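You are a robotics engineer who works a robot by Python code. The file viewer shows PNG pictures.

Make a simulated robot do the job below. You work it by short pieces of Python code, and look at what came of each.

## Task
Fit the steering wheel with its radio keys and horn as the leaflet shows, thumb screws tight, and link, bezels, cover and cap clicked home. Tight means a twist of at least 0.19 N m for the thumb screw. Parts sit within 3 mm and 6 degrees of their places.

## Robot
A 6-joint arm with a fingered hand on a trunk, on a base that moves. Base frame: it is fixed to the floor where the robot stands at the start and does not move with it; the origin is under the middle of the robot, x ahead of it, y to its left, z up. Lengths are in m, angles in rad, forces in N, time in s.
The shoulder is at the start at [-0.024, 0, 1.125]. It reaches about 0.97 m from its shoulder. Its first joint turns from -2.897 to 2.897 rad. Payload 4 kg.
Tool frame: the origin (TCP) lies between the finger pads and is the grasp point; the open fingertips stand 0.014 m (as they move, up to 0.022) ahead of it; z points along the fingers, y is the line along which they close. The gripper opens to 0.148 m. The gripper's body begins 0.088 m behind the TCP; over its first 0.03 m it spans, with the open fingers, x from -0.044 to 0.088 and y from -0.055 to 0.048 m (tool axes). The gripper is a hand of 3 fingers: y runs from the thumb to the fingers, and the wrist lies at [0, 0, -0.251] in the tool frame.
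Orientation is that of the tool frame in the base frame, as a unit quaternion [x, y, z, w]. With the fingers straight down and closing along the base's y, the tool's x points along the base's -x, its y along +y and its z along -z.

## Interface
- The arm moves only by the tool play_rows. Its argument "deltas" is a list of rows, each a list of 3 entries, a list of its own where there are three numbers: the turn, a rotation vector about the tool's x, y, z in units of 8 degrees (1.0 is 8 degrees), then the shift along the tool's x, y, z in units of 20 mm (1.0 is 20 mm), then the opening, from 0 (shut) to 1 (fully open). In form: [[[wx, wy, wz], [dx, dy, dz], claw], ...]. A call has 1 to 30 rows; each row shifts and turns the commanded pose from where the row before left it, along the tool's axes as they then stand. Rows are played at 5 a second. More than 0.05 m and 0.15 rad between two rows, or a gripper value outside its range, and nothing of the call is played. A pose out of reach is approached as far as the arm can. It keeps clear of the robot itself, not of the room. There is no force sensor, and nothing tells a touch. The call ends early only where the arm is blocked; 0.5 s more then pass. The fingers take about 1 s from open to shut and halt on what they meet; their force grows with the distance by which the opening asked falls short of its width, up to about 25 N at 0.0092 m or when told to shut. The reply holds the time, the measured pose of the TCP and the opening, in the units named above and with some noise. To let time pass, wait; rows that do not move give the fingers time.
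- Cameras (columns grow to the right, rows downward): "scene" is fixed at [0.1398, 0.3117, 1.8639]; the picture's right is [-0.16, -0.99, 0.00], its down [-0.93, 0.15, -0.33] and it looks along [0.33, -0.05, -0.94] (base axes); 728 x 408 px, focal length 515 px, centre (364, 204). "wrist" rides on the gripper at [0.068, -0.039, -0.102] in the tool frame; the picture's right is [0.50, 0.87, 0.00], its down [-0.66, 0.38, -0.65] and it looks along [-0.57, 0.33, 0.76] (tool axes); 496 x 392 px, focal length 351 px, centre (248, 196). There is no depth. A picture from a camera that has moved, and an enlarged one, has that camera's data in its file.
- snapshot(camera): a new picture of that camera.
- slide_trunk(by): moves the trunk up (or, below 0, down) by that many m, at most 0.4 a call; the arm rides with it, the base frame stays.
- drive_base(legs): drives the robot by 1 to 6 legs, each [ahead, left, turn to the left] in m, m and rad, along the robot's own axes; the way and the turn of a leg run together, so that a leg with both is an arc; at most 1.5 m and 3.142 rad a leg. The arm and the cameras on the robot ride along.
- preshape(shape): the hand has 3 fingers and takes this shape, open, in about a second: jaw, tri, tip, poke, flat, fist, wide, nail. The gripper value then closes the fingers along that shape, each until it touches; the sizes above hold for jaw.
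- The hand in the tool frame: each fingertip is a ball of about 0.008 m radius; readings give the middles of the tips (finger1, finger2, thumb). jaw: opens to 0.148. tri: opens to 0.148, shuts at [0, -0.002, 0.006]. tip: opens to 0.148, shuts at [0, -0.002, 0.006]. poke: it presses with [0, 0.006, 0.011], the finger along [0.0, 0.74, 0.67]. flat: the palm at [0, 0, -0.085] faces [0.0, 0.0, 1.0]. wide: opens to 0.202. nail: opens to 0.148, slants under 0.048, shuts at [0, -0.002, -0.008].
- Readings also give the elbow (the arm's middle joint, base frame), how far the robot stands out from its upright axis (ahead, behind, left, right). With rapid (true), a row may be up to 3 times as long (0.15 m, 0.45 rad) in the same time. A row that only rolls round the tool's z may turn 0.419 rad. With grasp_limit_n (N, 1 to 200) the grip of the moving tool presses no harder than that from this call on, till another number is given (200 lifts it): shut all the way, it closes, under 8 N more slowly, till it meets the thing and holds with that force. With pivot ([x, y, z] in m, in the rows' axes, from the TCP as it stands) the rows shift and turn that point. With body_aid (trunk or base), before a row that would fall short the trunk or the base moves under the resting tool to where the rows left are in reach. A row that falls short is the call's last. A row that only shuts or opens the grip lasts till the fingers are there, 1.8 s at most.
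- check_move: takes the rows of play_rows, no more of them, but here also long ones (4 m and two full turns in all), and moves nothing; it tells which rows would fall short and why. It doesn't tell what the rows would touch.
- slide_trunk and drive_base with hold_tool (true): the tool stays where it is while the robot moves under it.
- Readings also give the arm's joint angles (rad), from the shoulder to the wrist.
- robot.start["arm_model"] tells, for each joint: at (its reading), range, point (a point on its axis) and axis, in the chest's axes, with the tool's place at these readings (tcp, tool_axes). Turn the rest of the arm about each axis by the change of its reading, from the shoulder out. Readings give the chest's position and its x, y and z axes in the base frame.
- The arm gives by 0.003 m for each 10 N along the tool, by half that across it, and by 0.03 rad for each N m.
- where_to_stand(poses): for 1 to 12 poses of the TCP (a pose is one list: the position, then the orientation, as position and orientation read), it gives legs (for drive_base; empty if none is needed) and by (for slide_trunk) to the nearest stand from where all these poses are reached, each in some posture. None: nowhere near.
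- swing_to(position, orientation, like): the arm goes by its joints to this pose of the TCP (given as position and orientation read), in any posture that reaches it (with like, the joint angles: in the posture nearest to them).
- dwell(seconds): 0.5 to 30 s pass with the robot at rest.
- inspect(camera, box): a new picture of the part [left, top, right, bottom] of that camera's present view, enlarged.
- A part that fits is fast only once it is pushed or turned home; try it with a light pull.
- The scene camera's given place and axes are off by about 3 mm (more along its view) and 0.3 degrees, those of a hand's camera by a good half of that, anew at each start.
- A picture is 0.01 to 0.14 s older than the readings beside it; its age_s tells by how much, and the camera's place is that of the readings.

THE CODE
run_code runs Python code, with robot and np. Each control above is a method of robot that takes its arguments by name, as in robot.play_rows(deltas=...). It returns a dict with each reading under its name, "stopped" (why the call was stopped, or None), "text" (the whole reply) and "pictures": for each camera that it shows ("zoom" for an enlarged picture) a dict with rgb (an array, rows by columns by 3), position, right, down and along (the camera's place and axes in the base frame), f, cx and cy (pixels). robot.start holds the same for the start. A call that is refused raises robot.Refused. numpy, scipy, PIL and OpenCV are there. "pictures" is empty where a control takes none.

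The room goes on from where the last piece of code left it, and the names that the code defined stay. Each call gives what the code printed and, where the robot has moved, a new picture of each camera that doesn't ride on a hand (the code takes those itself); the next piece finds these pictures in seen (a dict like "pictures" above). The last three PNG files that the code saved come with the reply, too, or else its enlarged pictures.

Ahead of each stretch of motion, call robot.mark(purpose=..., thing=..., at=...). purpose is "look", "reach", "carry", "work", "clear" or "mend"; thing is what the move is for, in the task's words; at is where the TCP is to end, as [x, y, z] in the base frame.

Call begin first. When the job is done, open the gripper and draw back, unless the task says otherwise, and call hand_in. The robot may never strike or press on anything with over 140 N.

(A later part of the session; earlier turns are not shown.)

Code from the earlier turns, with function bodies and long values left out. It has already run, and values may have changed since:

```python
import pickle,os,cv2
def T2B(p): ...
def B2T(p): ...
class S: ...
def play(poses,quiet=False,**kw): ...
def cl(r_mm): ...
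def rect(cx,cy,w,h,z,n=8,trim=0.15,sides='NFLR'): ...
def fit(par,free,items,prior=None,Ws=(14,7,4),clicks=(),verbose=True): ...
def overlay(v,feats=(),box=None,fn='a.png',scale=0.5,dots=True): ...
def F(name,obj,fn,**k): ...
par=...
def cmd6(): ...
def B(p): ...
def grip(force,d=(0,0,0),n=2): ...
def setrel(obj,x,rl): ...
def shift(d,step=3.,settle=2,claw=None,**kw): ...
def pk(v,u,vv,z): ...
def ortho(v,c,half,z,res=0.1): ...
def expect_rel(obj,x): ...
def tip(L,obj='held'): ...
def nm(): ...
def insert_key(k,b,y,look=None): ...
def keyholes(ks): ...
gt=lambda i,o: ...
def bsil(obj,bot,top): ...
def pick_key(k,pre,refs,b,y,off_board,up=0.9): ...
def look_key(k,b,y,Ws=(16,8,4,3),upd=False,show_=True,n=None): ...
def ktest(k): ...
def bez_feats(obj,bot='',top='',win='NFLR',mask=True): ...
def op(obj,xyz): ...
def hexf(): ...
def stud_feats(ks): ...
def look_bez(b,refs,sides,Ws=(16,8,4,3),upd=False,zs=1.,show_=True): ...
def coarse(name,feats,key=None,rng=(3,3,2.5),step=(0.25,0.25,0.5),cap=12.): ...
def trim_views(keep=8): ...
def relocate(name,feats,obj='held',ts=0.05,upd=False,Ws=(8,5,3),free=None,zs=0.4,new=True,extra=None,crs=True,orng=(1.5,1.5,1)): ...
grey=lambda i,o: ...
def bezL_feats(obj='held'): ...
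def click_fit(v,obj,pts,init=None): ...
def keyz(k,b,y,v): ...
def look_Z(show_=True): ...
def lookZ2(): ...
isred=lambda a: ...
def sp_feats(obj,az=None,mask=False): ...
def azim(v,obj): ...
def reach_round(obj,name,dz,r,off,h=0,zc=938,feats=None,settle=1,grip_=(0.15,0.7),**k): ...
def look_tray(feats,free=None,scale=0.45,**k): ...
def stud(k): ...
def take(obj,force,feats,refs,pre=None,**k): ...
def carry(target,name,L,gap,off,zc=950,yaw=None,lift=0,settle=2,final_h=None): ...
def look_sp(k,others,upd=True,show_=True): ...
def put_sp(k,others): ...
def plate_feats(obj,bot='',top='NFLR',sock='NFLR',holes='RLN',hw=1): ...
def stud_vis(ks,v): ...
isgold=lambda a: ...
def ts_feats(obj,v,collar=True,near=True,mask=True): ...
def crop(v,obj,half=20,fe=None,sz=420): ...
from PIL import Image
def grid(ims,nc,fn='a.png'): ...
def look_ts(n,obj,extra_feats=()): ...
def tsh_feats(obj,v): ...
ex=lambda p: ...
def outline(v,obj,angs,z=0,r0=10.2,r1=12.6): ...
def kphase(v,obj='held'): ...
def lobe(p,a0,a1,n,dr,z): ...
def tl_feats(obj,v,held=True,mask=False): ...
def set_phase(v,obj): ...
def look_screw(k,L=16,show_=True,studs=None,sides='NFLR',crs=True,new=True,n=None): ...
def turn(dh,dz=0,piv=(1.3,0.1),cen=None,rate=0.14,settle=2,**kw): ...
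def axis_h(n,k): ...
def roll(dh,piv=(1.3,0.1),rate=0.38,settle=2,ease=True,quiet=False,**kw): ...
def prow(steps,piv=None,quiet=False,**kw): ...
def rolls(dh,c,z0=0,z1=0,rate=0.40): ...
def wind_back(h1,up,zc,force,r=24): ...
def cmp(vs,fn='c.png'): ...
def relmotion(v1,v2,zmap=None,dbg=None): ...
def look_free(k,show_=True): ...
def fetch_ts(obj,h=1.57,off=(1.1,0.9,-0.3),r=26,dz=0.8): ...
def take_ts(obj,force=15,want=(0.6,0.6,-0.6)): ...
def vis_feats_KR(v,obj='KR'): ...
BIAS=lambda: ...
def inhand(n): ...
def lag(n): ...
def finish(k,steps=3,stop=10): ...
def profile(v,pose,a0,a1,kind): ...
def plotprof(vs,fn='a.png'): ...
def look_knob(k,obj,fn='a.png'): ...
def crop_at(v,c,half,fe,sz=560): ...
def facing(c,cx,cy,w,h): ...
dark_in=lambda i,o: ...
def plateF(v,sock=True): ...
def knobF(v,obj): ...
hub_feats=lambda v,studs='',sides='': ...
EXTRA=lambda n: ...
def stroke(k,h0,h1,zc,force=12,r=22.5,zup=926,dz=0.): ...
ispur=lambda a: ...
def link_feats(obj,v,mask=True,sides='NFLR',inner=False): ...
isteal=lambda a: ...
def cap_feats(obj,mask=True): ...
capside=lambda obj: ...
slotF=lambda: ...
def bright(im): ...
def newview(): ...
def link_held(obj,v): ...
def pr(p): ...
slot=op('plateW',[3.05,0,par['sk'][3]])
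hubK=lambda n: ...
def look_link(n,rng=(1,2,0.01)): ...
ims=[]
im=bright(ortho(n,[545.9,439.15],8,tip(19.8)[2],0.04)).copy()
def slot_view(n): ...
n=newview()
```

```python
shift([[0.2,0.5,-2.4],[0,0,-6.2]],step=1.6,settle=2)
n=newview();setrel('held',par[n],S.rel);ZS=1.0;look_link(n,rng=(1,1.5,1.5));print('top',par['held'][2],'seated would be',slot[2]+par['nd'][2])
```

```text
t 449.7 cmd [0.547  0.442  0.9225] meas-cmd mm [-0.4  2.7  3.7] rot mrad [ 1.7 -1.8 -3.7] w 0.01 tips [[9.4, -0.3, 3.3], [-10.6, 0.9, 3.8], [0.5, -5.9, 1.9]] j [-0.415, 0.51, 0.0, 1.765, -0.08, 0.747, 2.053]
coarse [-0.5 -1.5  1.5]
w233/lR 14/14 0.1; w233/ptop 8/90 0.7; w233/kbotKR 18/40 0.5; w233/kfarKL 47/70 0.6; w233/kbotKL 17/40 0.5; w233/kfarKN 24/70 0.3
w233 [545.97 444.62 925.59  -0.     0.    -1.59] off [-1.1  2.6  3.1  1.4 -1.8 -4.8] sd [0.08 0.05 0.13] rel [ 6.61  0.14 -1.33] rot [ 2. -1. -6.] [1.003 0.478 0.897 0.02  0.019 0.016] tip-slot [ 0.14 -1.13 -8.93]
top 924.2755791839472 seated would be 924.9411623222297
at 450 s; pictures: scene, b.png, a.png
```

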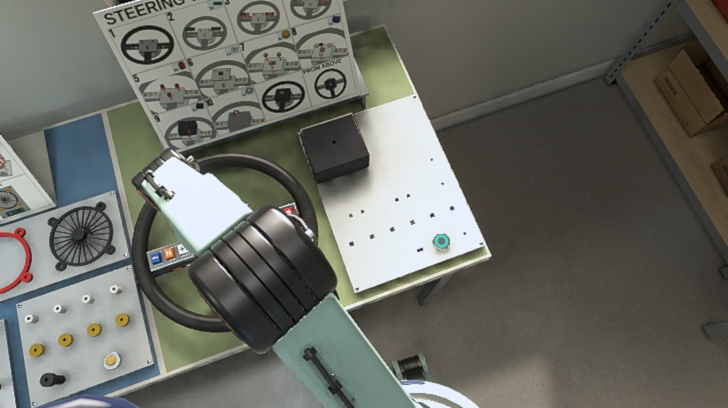

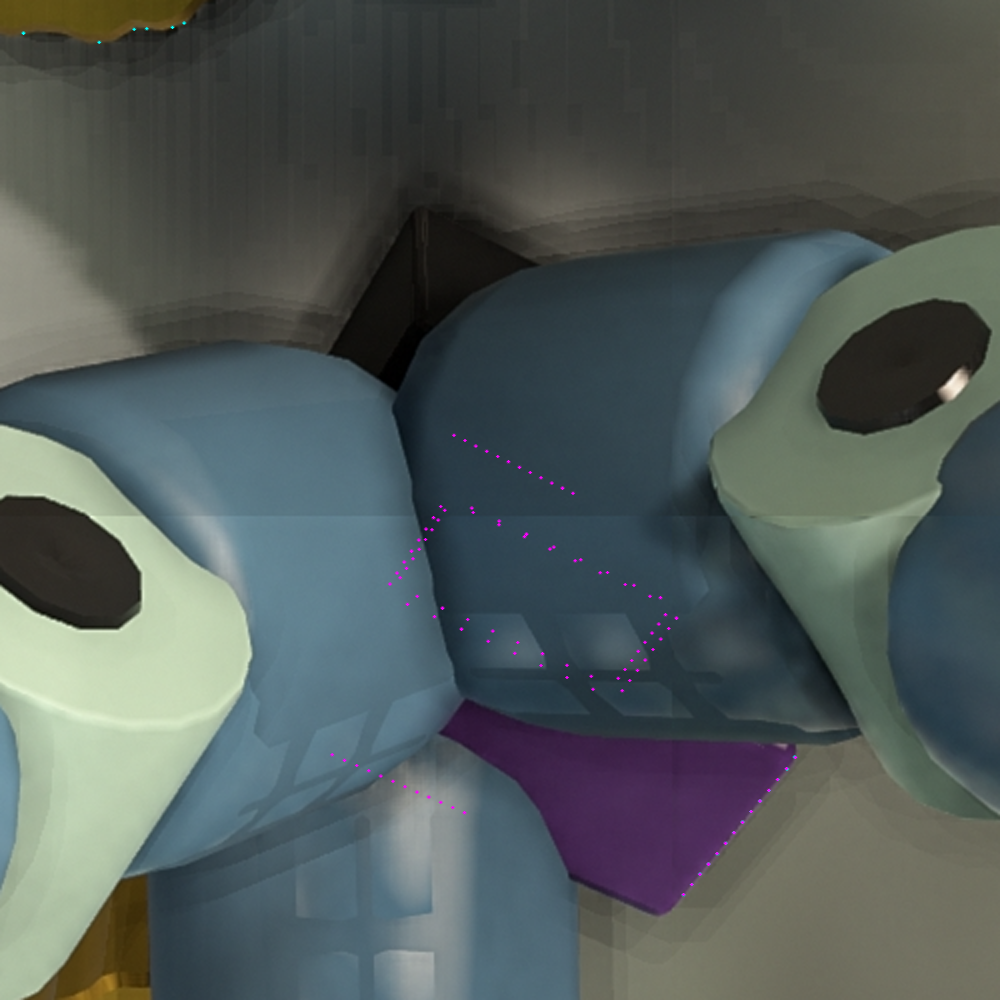

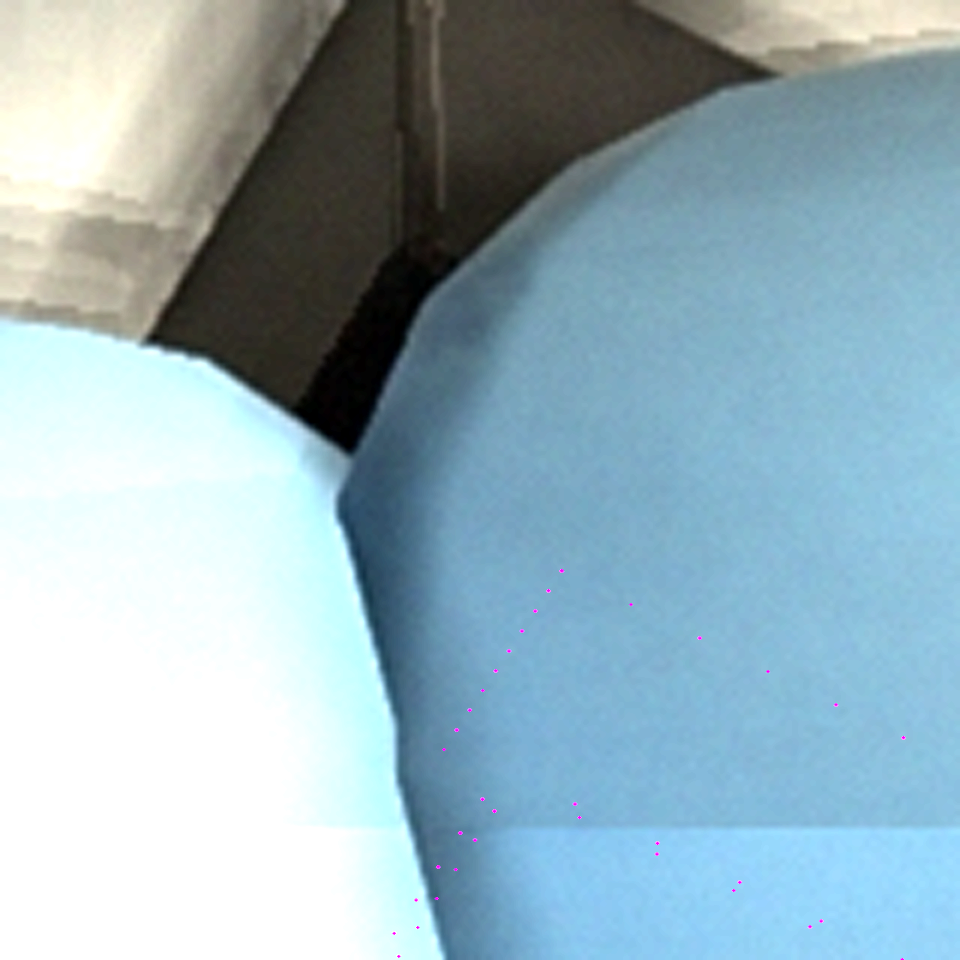

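```python
print('true slot centre approx (545.55,438.55); expected corners u 539.75/551.35, v 428.8')
for z in(923,925,927,929): print(z,pk(n,780+662/2,330+914/2,z),pk(n,780+797/2,330+746/2,z),pk(n,780+570/2,330+876/2,z))
for v_,pts_ in(('w232',((637,856),(757,722))),):
    print(v_,[pk(v_,780+a/2,330+b/2,929.6) for a,b in pts_])
overlay(n,[],None,'a.png',scale=0.6)
```

```text
true slot centre approx (545.55,438.55); expected corners u 539.75/551.35, v 428.8
923 [538.7 428.1 923. ] [550.4 428.1 923. ] [538.6 433.2 923. ]
925 [540.1 429.1 925. ] [551.6 429.1 925. ] [540.  434.2 925. ]
927 [541.5 430.1 927. ] [552.8 430.2 927. ] [541.4 435.1 927. ]
929 [542.9 431.2 929. ] [554.  431.2 929. ] [542.8 436.  929. ]
w232 [array([539.5, 428.7, 929.6]), array([549.1, 428.1, 929.6])]
at 450 s; pictures: a.png
```

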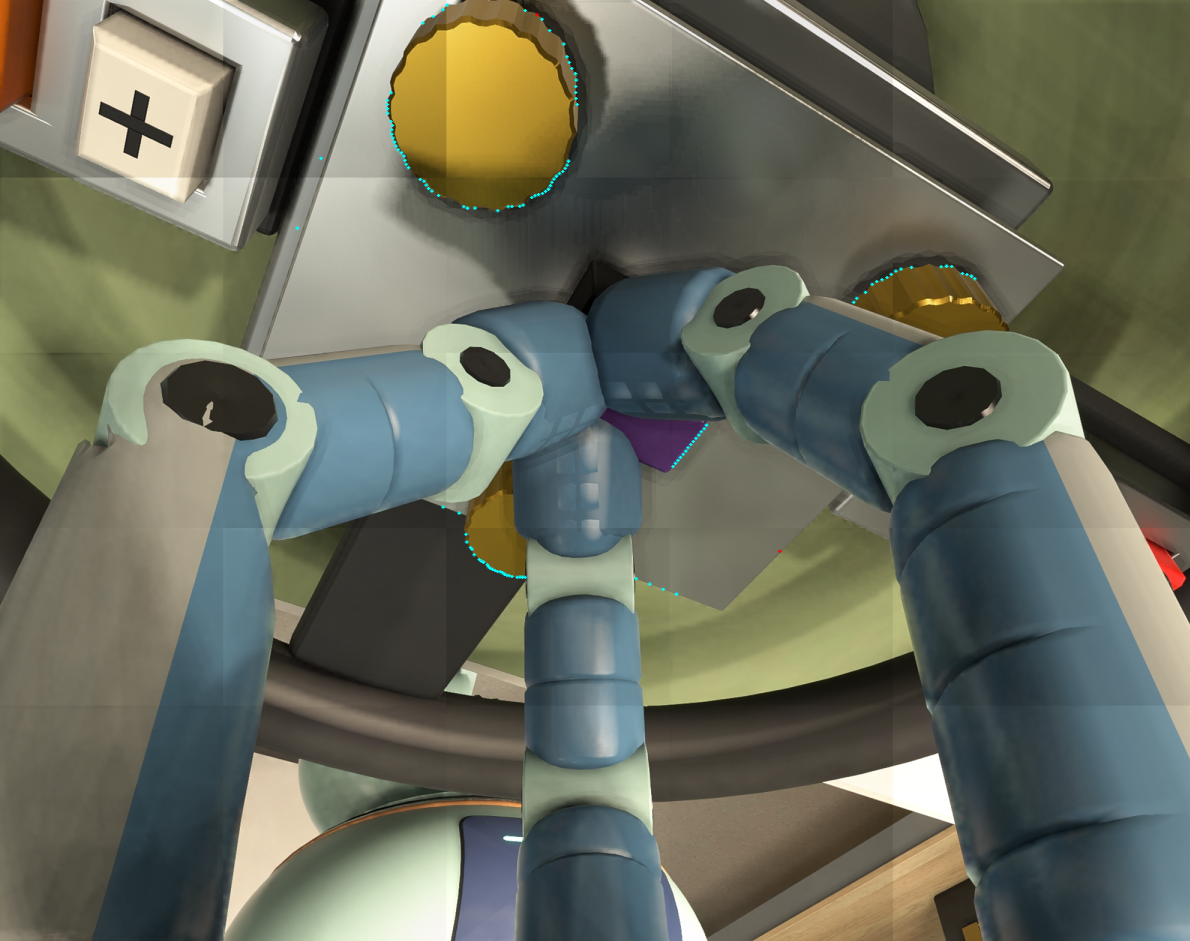

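```python
shift([0,0,4.8],step=1.6,settle=2)
n=newview();fx=hubK(n);relocate(n,fx,obj=None,new=False)
par['LK']=np.array([545.6,438.7,924.8,0,0,-0.003])
overlay(n,[F('t','LK',lambda p:rect(0,0,11.6,19.4,-0.2,14,0.0))],(780,330,1280,830),'b.png',scale=2)
```

```text
t 450.8 cmd [0.547  0.442  0.9273] meas-cmd mm [-0.8  3.4 -0.7] rot mrad [ 1.7 -1.8 -3.7] w 0.0076 tips [[9.1, -0.7, 3.2], [-9.0, -1.0, 4.2], [0.4, -5.6, 3.6]] j [-0.417, 0.508, 0.0, 1.768, -0.082, 0.747, 2.053]
w234/ptop 11/90 0.7; w234/skbot 1/20 1.5; w234/kbotKR 20/40 0.8; w234/kfarKL 45/70 0.5; w234/kbotKL 14/40 0.5; w234/kfarKN 22/70 0.3
w234 tcp [  545.92   444.86   926.17    -2.3      0.46 -1585.44] sd [0.09 0.05 0.15] off [-1.1  2.8 -1.1  1.4 -1.5 -4.6] rd-vis [-0.1  0.2  0.2]
at 451 s; pictures: scene, b.png
```

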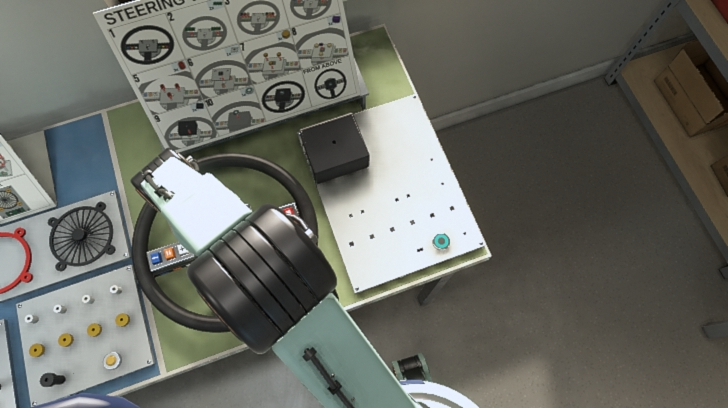

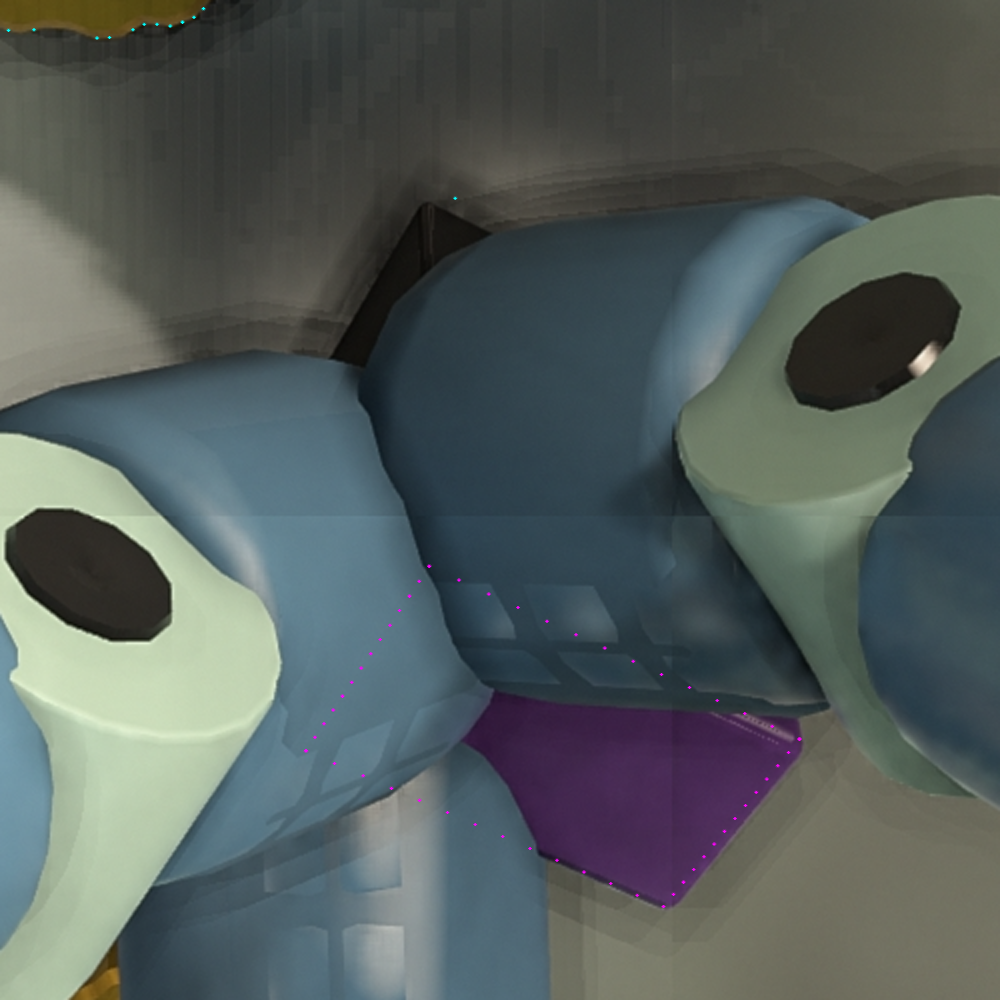

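```python
shift([0.3,-1.8,-1.0],step=3,settle=1,claw=cl(19))
grip(8)
n=newview();relocate(n,hubK(n),obj=None,new=False);LKf=[F('t','LK',lambda p:rect(0,0,11.6,19.4,-0.2,14,0.0))]
overlay(n,LKf,(780,330,1280,830),'a.png',scale=1.6)
shift([0,0,3.2],step=1.6,settle=2)
n=newview();relocate(n,hubK(n),obj=None,new=False)
overlay(n,LKf,(780,330,1280,830),'b.png',scale=1.6)
```

```text
t 451.7 cmd [0.5473 0.4402 0.9263] meas-cmd mm [-1.3  2.   1.6] rot mrad [-0.1  0.4 -5.7] w 0.0234 tips [[15.2, 5.2, 3.6], [-16.1, 5.7, 4.9], [0.0, -16.8, 5.1]] j [-0.412, 0.504, 0.0, 1.772, -0.08, 0.75, 2.049]
t 453.2 cmd [0.5473 0.4402 0.9263] meas-cmd mm [-1.5  2.4  1. ] rot mrad [-0.1  0.4 -3.7] w 0.0074 tips [[10.2, 5.8, 5.1], [-10.5, 6.4, 4.7], [0.2, -8.8, 5.2]] j [-0.414, 0.504, 0.0, 1.77, -0.08, 0.75, 2.051]
w235/ptop 7/90 0.4; w235/skbot 1/20 0.5; w235/kbotKR 17/40 0.5; w235/kfarKL 43/70 0.4; w235/kbotKL 10/40 0.6; w235/kfarKN 33/70 0.4
w235 tcp [  544.9    442.25   927.01    -4.5      3.08 -1585.6 ] sd [0.09 0.05 0.14] off [-2.4  2.   0.7 -0.8  1.1 -4.8] rd-vis [ 0.4 -0.5  0.7]
t 454.4 cmd [0.5473 0.4402 0.9295] meas-cmd mm [-1.9  2.   1.7] rot mrad [-0.1  0.4 -5.7] w 0.0048 tips [[9.9, 5.3, 5.1], [-10.0, 3.9, 5.2], [0.2, -8.8, 5.2]] j [-0.414, 0.499, 0.0, 1.766, -0.08, 0.757, 2.049]
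w236/ptop 10/90 0.5; w236/skbot 2/20 0.7; w236/kfarKR 1/70 0.4; w236/kbotKR 18/40 0.5; w236/kfarKL 41/70 0.3; w236/kbotKL 8/40 0.8; w236/kfarKN 32/70 0.4
w236 tcp [  545.28   442.04   930.44    -3.53     3.1  -1585.4 ] sd [0.09 0.05 0.14] off [-2.   1.8  0.9  0.2  1.1 -4.5] rd-vis [-0.2  0.2  0.7]
at 454 s; pictures: scene, a.png, b.png
```

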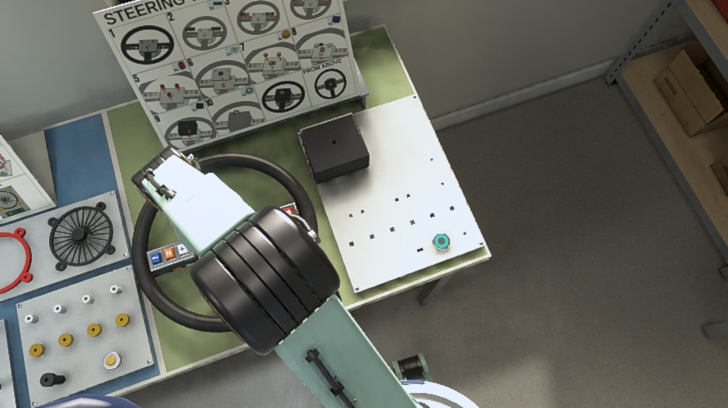

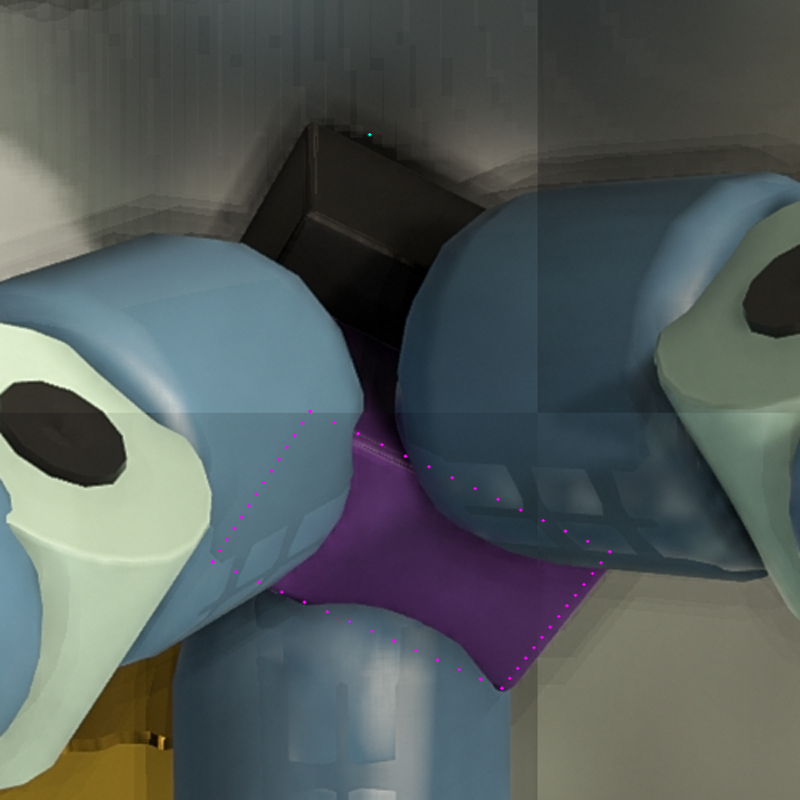

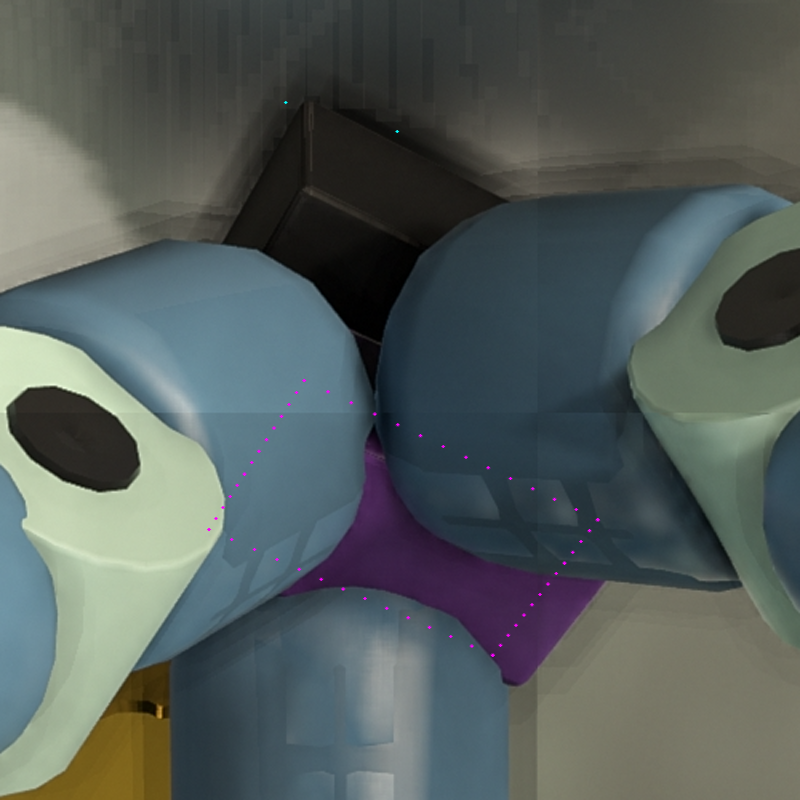

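```python
robot.mark(purpose='work',thing='link',at=B([545.6,438.7,935]))
p=1000*B2T(S.p);R=S.R.copy();P=lambda x,y,z,c:(T2B(np.array([x,y,z]))/1000,R,c)
play([P(p[0],p[1],926.8,0.),P(p[0],p[1],926.8,cl(18)),P(p[0],p[1]-0.5,933,cl(18)),P(547.4,438.0,940.5,cl(18)),P(547.5,437.3,941,0.)],quiet=True,grasp_limit_n=200)
play([P(547.5,437.3,z,0.) for z in(941,939,937,935,933,931.5,931.5,931.5)])
n=newview();relocate(n,hubK(n),obj=None,new=False)
overlay(n,LKf,(700,280,1380,880),'b.png',scale=1.4)
```

```text
t 459.3 cmd [0.5475 0.4373 0.9315] meas-cmd mm [-0.9  1.2  8.7] rot mrad [ 1.3 -5.8 -7.7] w 0.0 tips [[4.1, 4.5, 6.0], [-6.0, 2.7, 5.1], [0.0, -4.3, 5.9]] j [-0.408, 0.483, 0.0, 1.768, -0.079, 0.77, 2.042]
w237/ptop 3/90 0.5; w237/skbot 6/20 0.3; w237/kfarKR 25/70 0.6; w237/kbotKR 25/40 0.5; w237/kfarKL 39/70 0.4; w237/kbotKL 8/40 0.6; w237/kfarKN 19/70 0.7
w237 tcp [  545.82   438.98   939.39    -2.41    -3.55 -1586.28] sd [0.08 0.07 0.13] off [-1.7  1.7  7.9  1.3 -5.5 -5.4] rd-vis [ 1.2 -0.7  1.2]
at 459 s; pictures: scene, b.png
```

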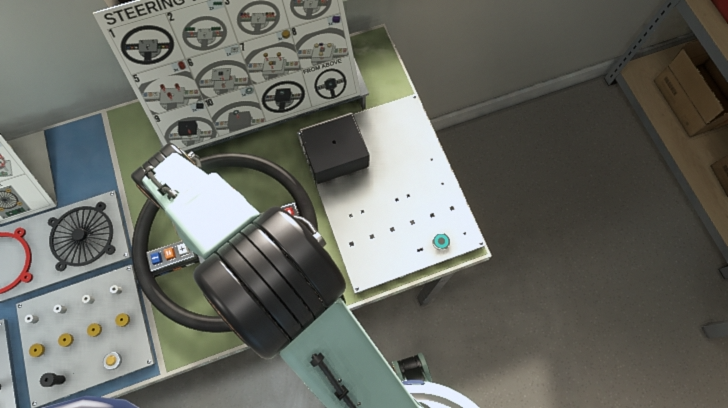

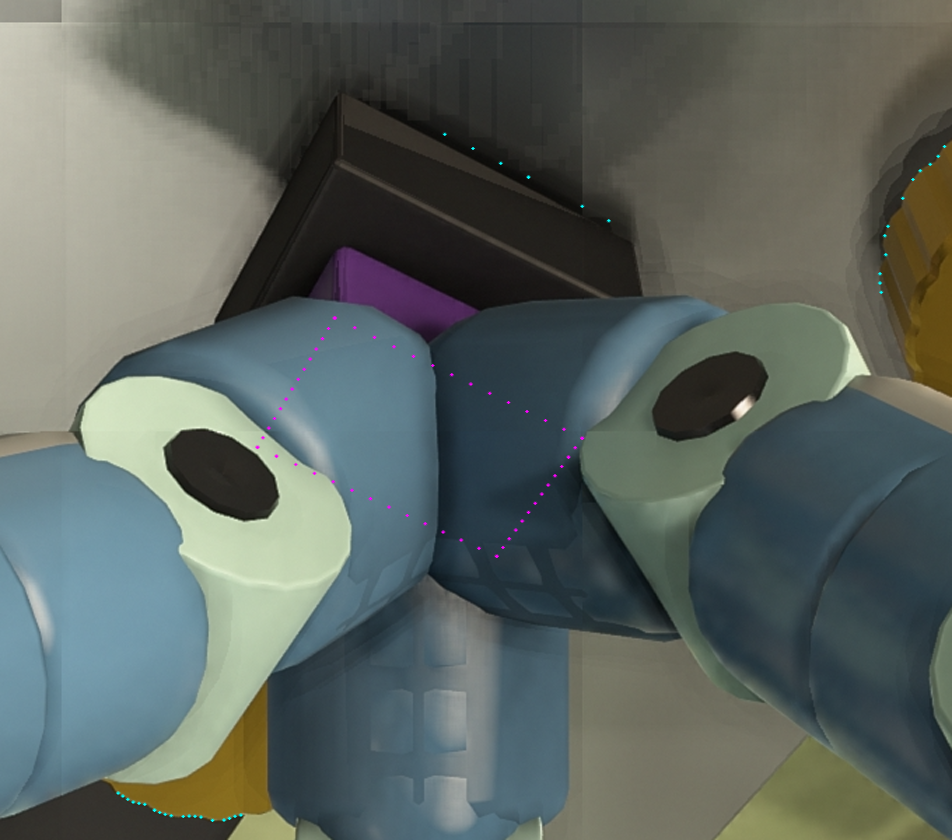

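```python
print(n,S.last['time_s'],cmd6(),S.claw)
fb=[F('b','LK',lambda p:rect(0,0,11.6,19.4,-11.6,14,0.0,'FL')),F('st','plateW',lambda p:rect(p['sk'][0],0,21.4,25.2,p['sk'][3],14,0.0,'FL'))]
overlay(n,fb,(840,330,1180,560),'b.png',scale=4)
Image.fromarray(bright(np.array(Image.open('b.png').convert('RGB')))).save('b.png')
for z in(912.5,913.4,914.3,915.2): print(z,pk(n,700+345/1.4,280+248/1.4,z))
print('socket corner',pk(n,700+341/1.4,280+163/1.4,913.1))
```

```text
w237 459.3 [547.5    437.3    931.5     -0.0037   0.002   -1.5809] 0.0
912.5 [550.6 447.5 912.5]
913.4 [551.  447.7 913.4]
914.3 [551.4 447.9 914.3]
915.2 [551.8 448.1 915.2]
socket corner [556.4 450.8 913.1]
at 459 s; pictures: b.png
```

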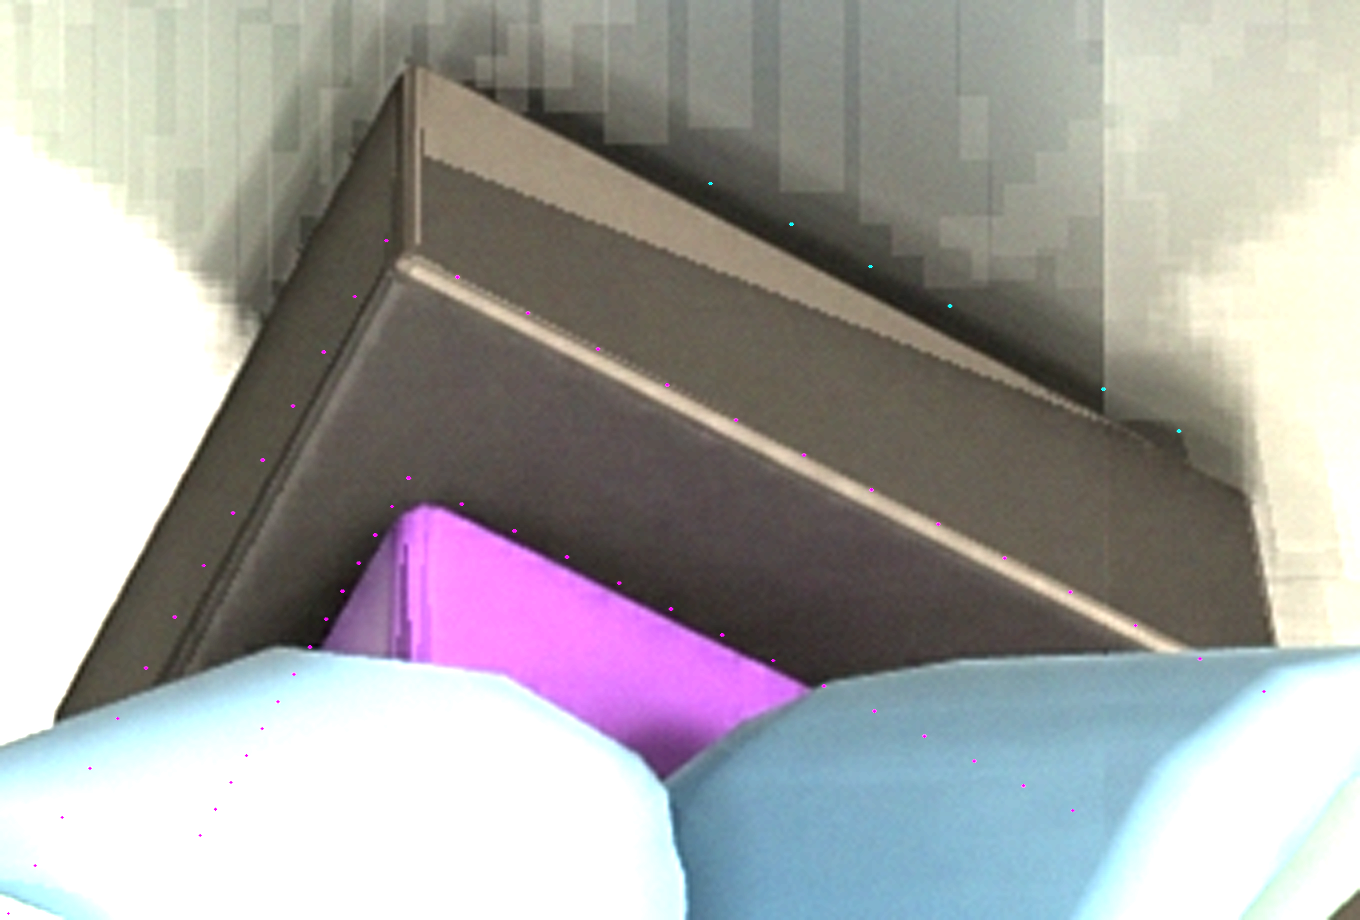

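```python
play([P(547.5,437.3,936,0.),P(547.5,437.8,941,cl(12)),P(547.5,439.5,941,cl(19)),P(547.5,439.7,934,cl(19)),P(547.5,439.7,928.5,cl(19)),P(547.5,439.7,925.8,cl(19)),P(547.5,439.7,925.8,cl(19))],quiet=True)
grip(8)
n=newview();relocate(n,hubK(n),obj=None,new=False)
overlay(n,LKf,(780,330,1280,830),'a.png',scale=1.6)
shift([0,0,3.0],step=1.5,settle=2)
n=newview();relocate(n,hubK(n),obj=None,new=False)
overlay(n,LKf,(780,330,1280,830),'b.png',scale=1.6)
```

```text
t 462.3 cmd [0.5475 0.4397 0.9258] meas-cmd mm [0.1 3.6 1. ] rot mrad [-0.1  0.4 -3.7] w 0.0071 tips [[7.8, 4.2, 4.7], [-10.6, 5.0, 4.0], [0.0, -7.1, 4.3]] j [-0.41, 0.506, 0.0, 1.768, -0.08, 0.75, 2.047]
w238/ptop 5/90 0.3; w238/skbot 2/20 0.5; w238/kfarKR 1/70 0.8; w238/kbotKR 21/40 0.6; w238/kfarKL 42/70 0.4; w238/kbotKL 10/40 0.5; w238/kfarKN 40/70 0.6
w238 tcp [  545.83   441.31   926.96    -3.24     2.37 -1585.76] sd [0.08 0.05 0.13] off [-1.7  1.6  1.2  0.5  0.4 -4.9] rd-vis [1.5 0.5 0.1]
t 463.3 cmd [0.5475 0.4397 0.9288] meas-cmd mm [-0.6  1.6  1.1] rot mrad [-0.1  0.4 -5.7] w 0.0067 tips [[8.8, 2.3, 4.3], [-10.6, 5.0, 4.0], [0.0, -7.1, 4.3]] j [-0.412, 0.501, 0.0, 1.768, -0.08, 0.756, 2.047]
w239/ptop 6/90 0.5; w239/skbot 2/20 0.6; w239/kbotKR 25/40 0.6; w239/kfarKL 43/70 0.5; w239/kbotKL 11/40 0.7; w239/kfarKN 32/70 0.5
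w239 tcp [  545.73   441.81   929.4     -3.34     3.29 -1586.39] sd [0.09 0.05 0.14] off [-1.8  2.1  0.6  0.4  1.3 -5.5] rd-vis [ 0.4 -0.3  0.4]
at 463 s; pictures: scene, a.png, b.png
```

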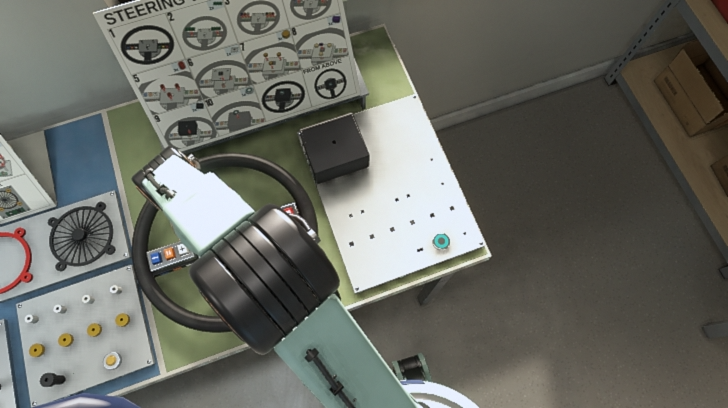

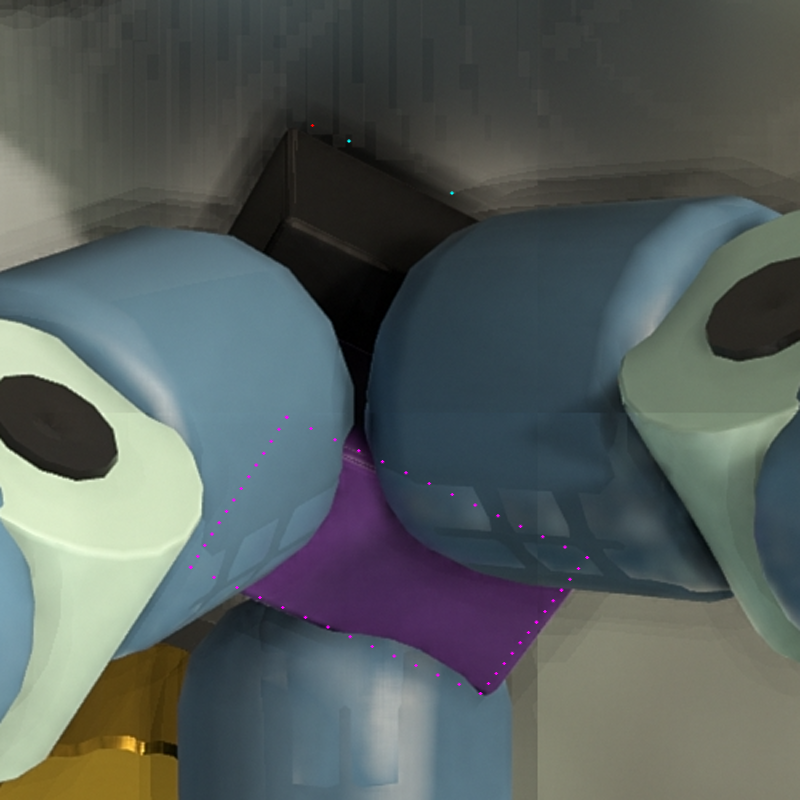

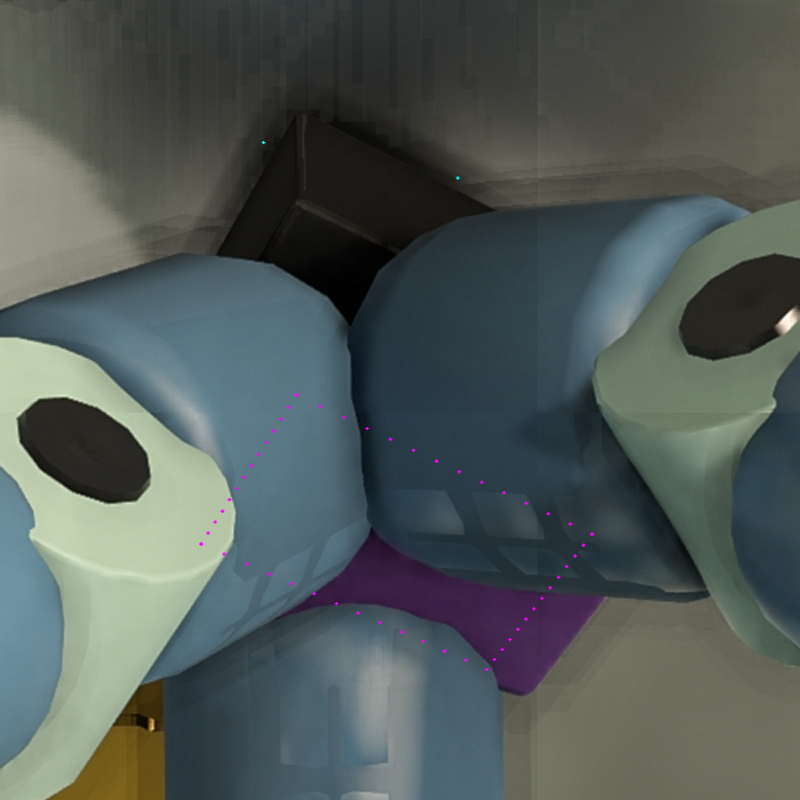

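```python
robot.mark(purpose='mend',thing='link',at=B([545.6,441,940]))
play([P(547.4,439.7,926.2,0.),P(547.4,439.7,926.2,cl(18)),P(547.3,439.4,926.2,cl(18)),P(547.3,439.4,926.2,cl(18))],quiet=True)
n=newview();relocate(n,hubK(n),obj=None,new=False)
par['LK2']=par['LK'].copy();fl=link_feats('LK2',n,mask=False)
overlay(n,fl,(780,330,1280,830),'a.png',scale=1.6)
play([P(547.3,439.4,926.2,cl(11.5))]*2,grasp_limit_n=12)
n=newview();relocate(n,hubK(n),obj=None,new=False)
overlay(n,fl,(780,330,1280,830),'b.png',scale=1.6)
```

```text
w240/ptop 5/90 1.6; w240/skbot 3/20 0.6; w240/kbotKR 12/40 0.6; w240/kfarKL 34/70 0.5; w240/kbotKL 8/40 0.3; w240/kfarKN 34/70 0.3; w240/kbotKN 16/40 0.5
w240 tcp [  545.28   440.76   926.95    -4.12     2.78 -1586.1 ] sd [0.09 0.05 0.16] off [-2.   1.4  0.7 -0.4  0.8 -5.2] rd-vis [-0.2  0.1  0.8]
t 466.0 cmd [0.5473 0.4394 0.9262] meas-cmd mm [-2.9  1.7  1.7] rot mrad [-0.1  0.4 -5.7] w 0.0124 tips [[10.6, 5.3, 4.8], [-11.3, 4.7, 5.4], [0.0, -11.2, 5.8]] j [-0.41, 0.503, 0.0, 1.772, -0.08, 0.75, 2.047]
w241/ptop 12/90 0.9; w241/skbot 1/20 1.1; w241/kbotKR 16/40 0.4; w241/kfarKL 39/70 0.4; w241/kbotKL 7/40 0.3; w241/kfarKN 32/70 0.5
w241 tcp [  545.02   440.88   927.44    -3.59     2.67 -1586.13] sd [0.09 0.05 0.15] off [-2.3  1.5  1.2  0.1  0.7 -5.3] rd-vis [-0.2  0.   0.5]
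at 466 s; pictures: scene, a.png, b.png
```

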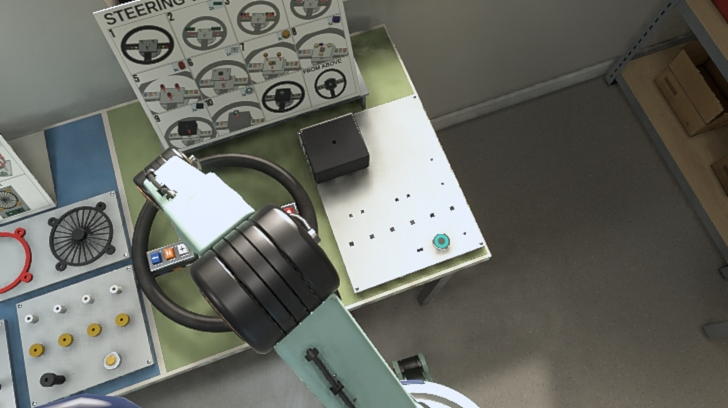

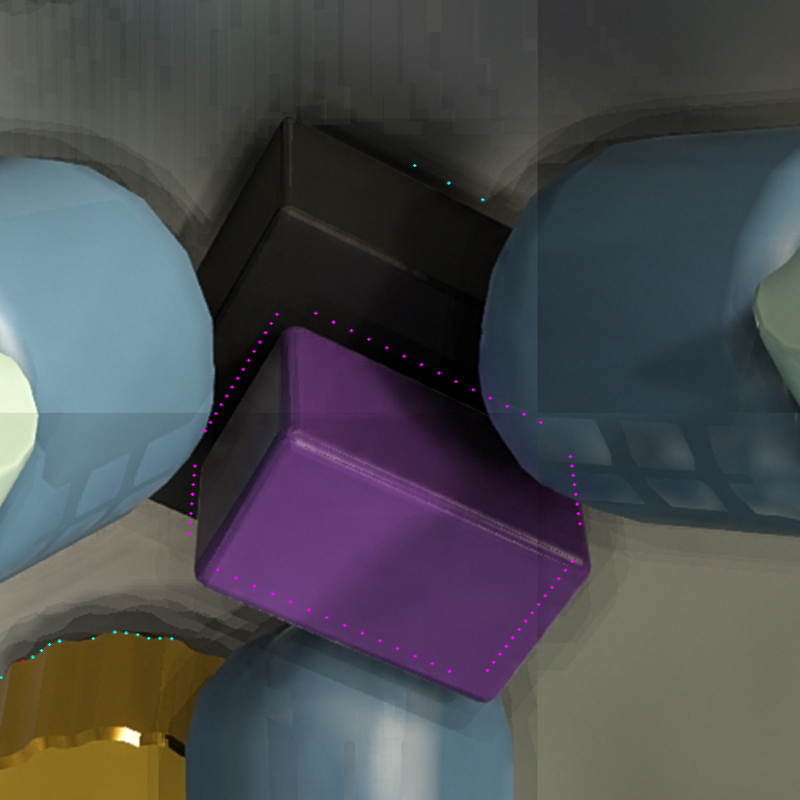

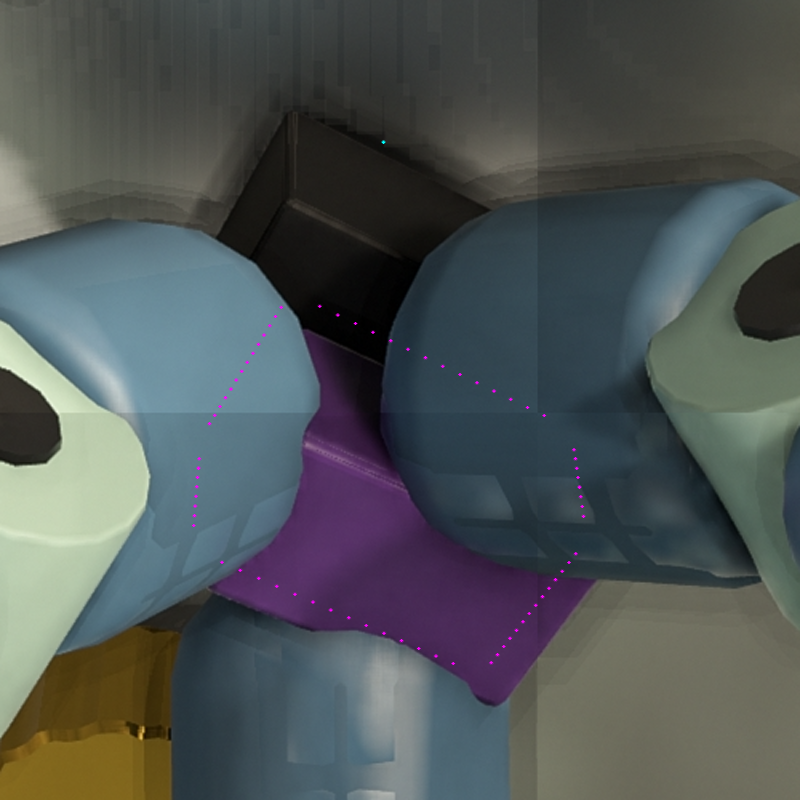

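```python
fl=link_feats('LK2','w240',mask=False)
coarse('w240',fl,'LK2',rng=(1.5,1.5,2.5))
sd_=fit(par,{'LK2':None},[('w240',f) for f in fl],lambda p:[p['LK2'][3:5]/0.03,(p['LK2'][:2]-[545.55,438.55])/0.4],Ws=(10,6,4,3));print(par['LK2'].round(3),sd_)
par['held']=par['LK2'].copy();S.rel=expect_rel('held',par[n]);ZS=0.8
shift([0.2,0,9.5],step=2.4,settle=2)
n=newview();setrel('held',par[n],S.rel);look_link(n,rng=(1.5,2,1));slot_view(n)
```

```text
w240/ltop 18/28 0.2; w240/lbot 11/28 0.1; w240/lvert 3/16 1.0
[545.648 438.342 926.907  -0.004  -0.002   0.018] {'LK2': [0.2759, 0.2174, 0.4046, 0.0231, 0.0223, 0.0197]}
t 467.4 cmd [0.5475 0.4394 0.9357] meas-cmd mm [-1.1  0.8  2.7] rot mrad [-0.1  0.4 -5.7] w 0.0123 tips [[10.6, 5.3, 4.8], [-11.3, 4.7, 5.4], [0.0, -11.2, 5.8]] j [-0.412, 0.485, 0.0, 1.766, -0.079, 0.771, 2.046]
coarse [-0.75 -0.75  0.  ]
w242/lN 8/12 0.9; w242/lR 14/14 0.1; w242/lFb 5/12 0.2; w242/ptop 10/90 0.5; w242/skbot 3/20 0.4; w242/kfarKR 8/70 0.7; w242/kbotKR 22/40 0.5; w242/kfarKL 42/70 0.5; w242/kbotKL 5/40 0.7; w242/kfarKN 28/70 0.4
w242 [545.08 440.69 937.74  -0.     0.    -1.59] off [-2.4  1.3  2.  -0.3  0.4 -5.3] sd [0.08 0.06 0.12] rel [ 3.34  0.26 -0.46] rot [-4. -5. 20.] [0.414 0.316 0.594 0.02  0.018 0.015] tip-slot [-0.5  -1.89  4.08]
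at 467 s; pictures: scene, b.png, a.png, c.png
```

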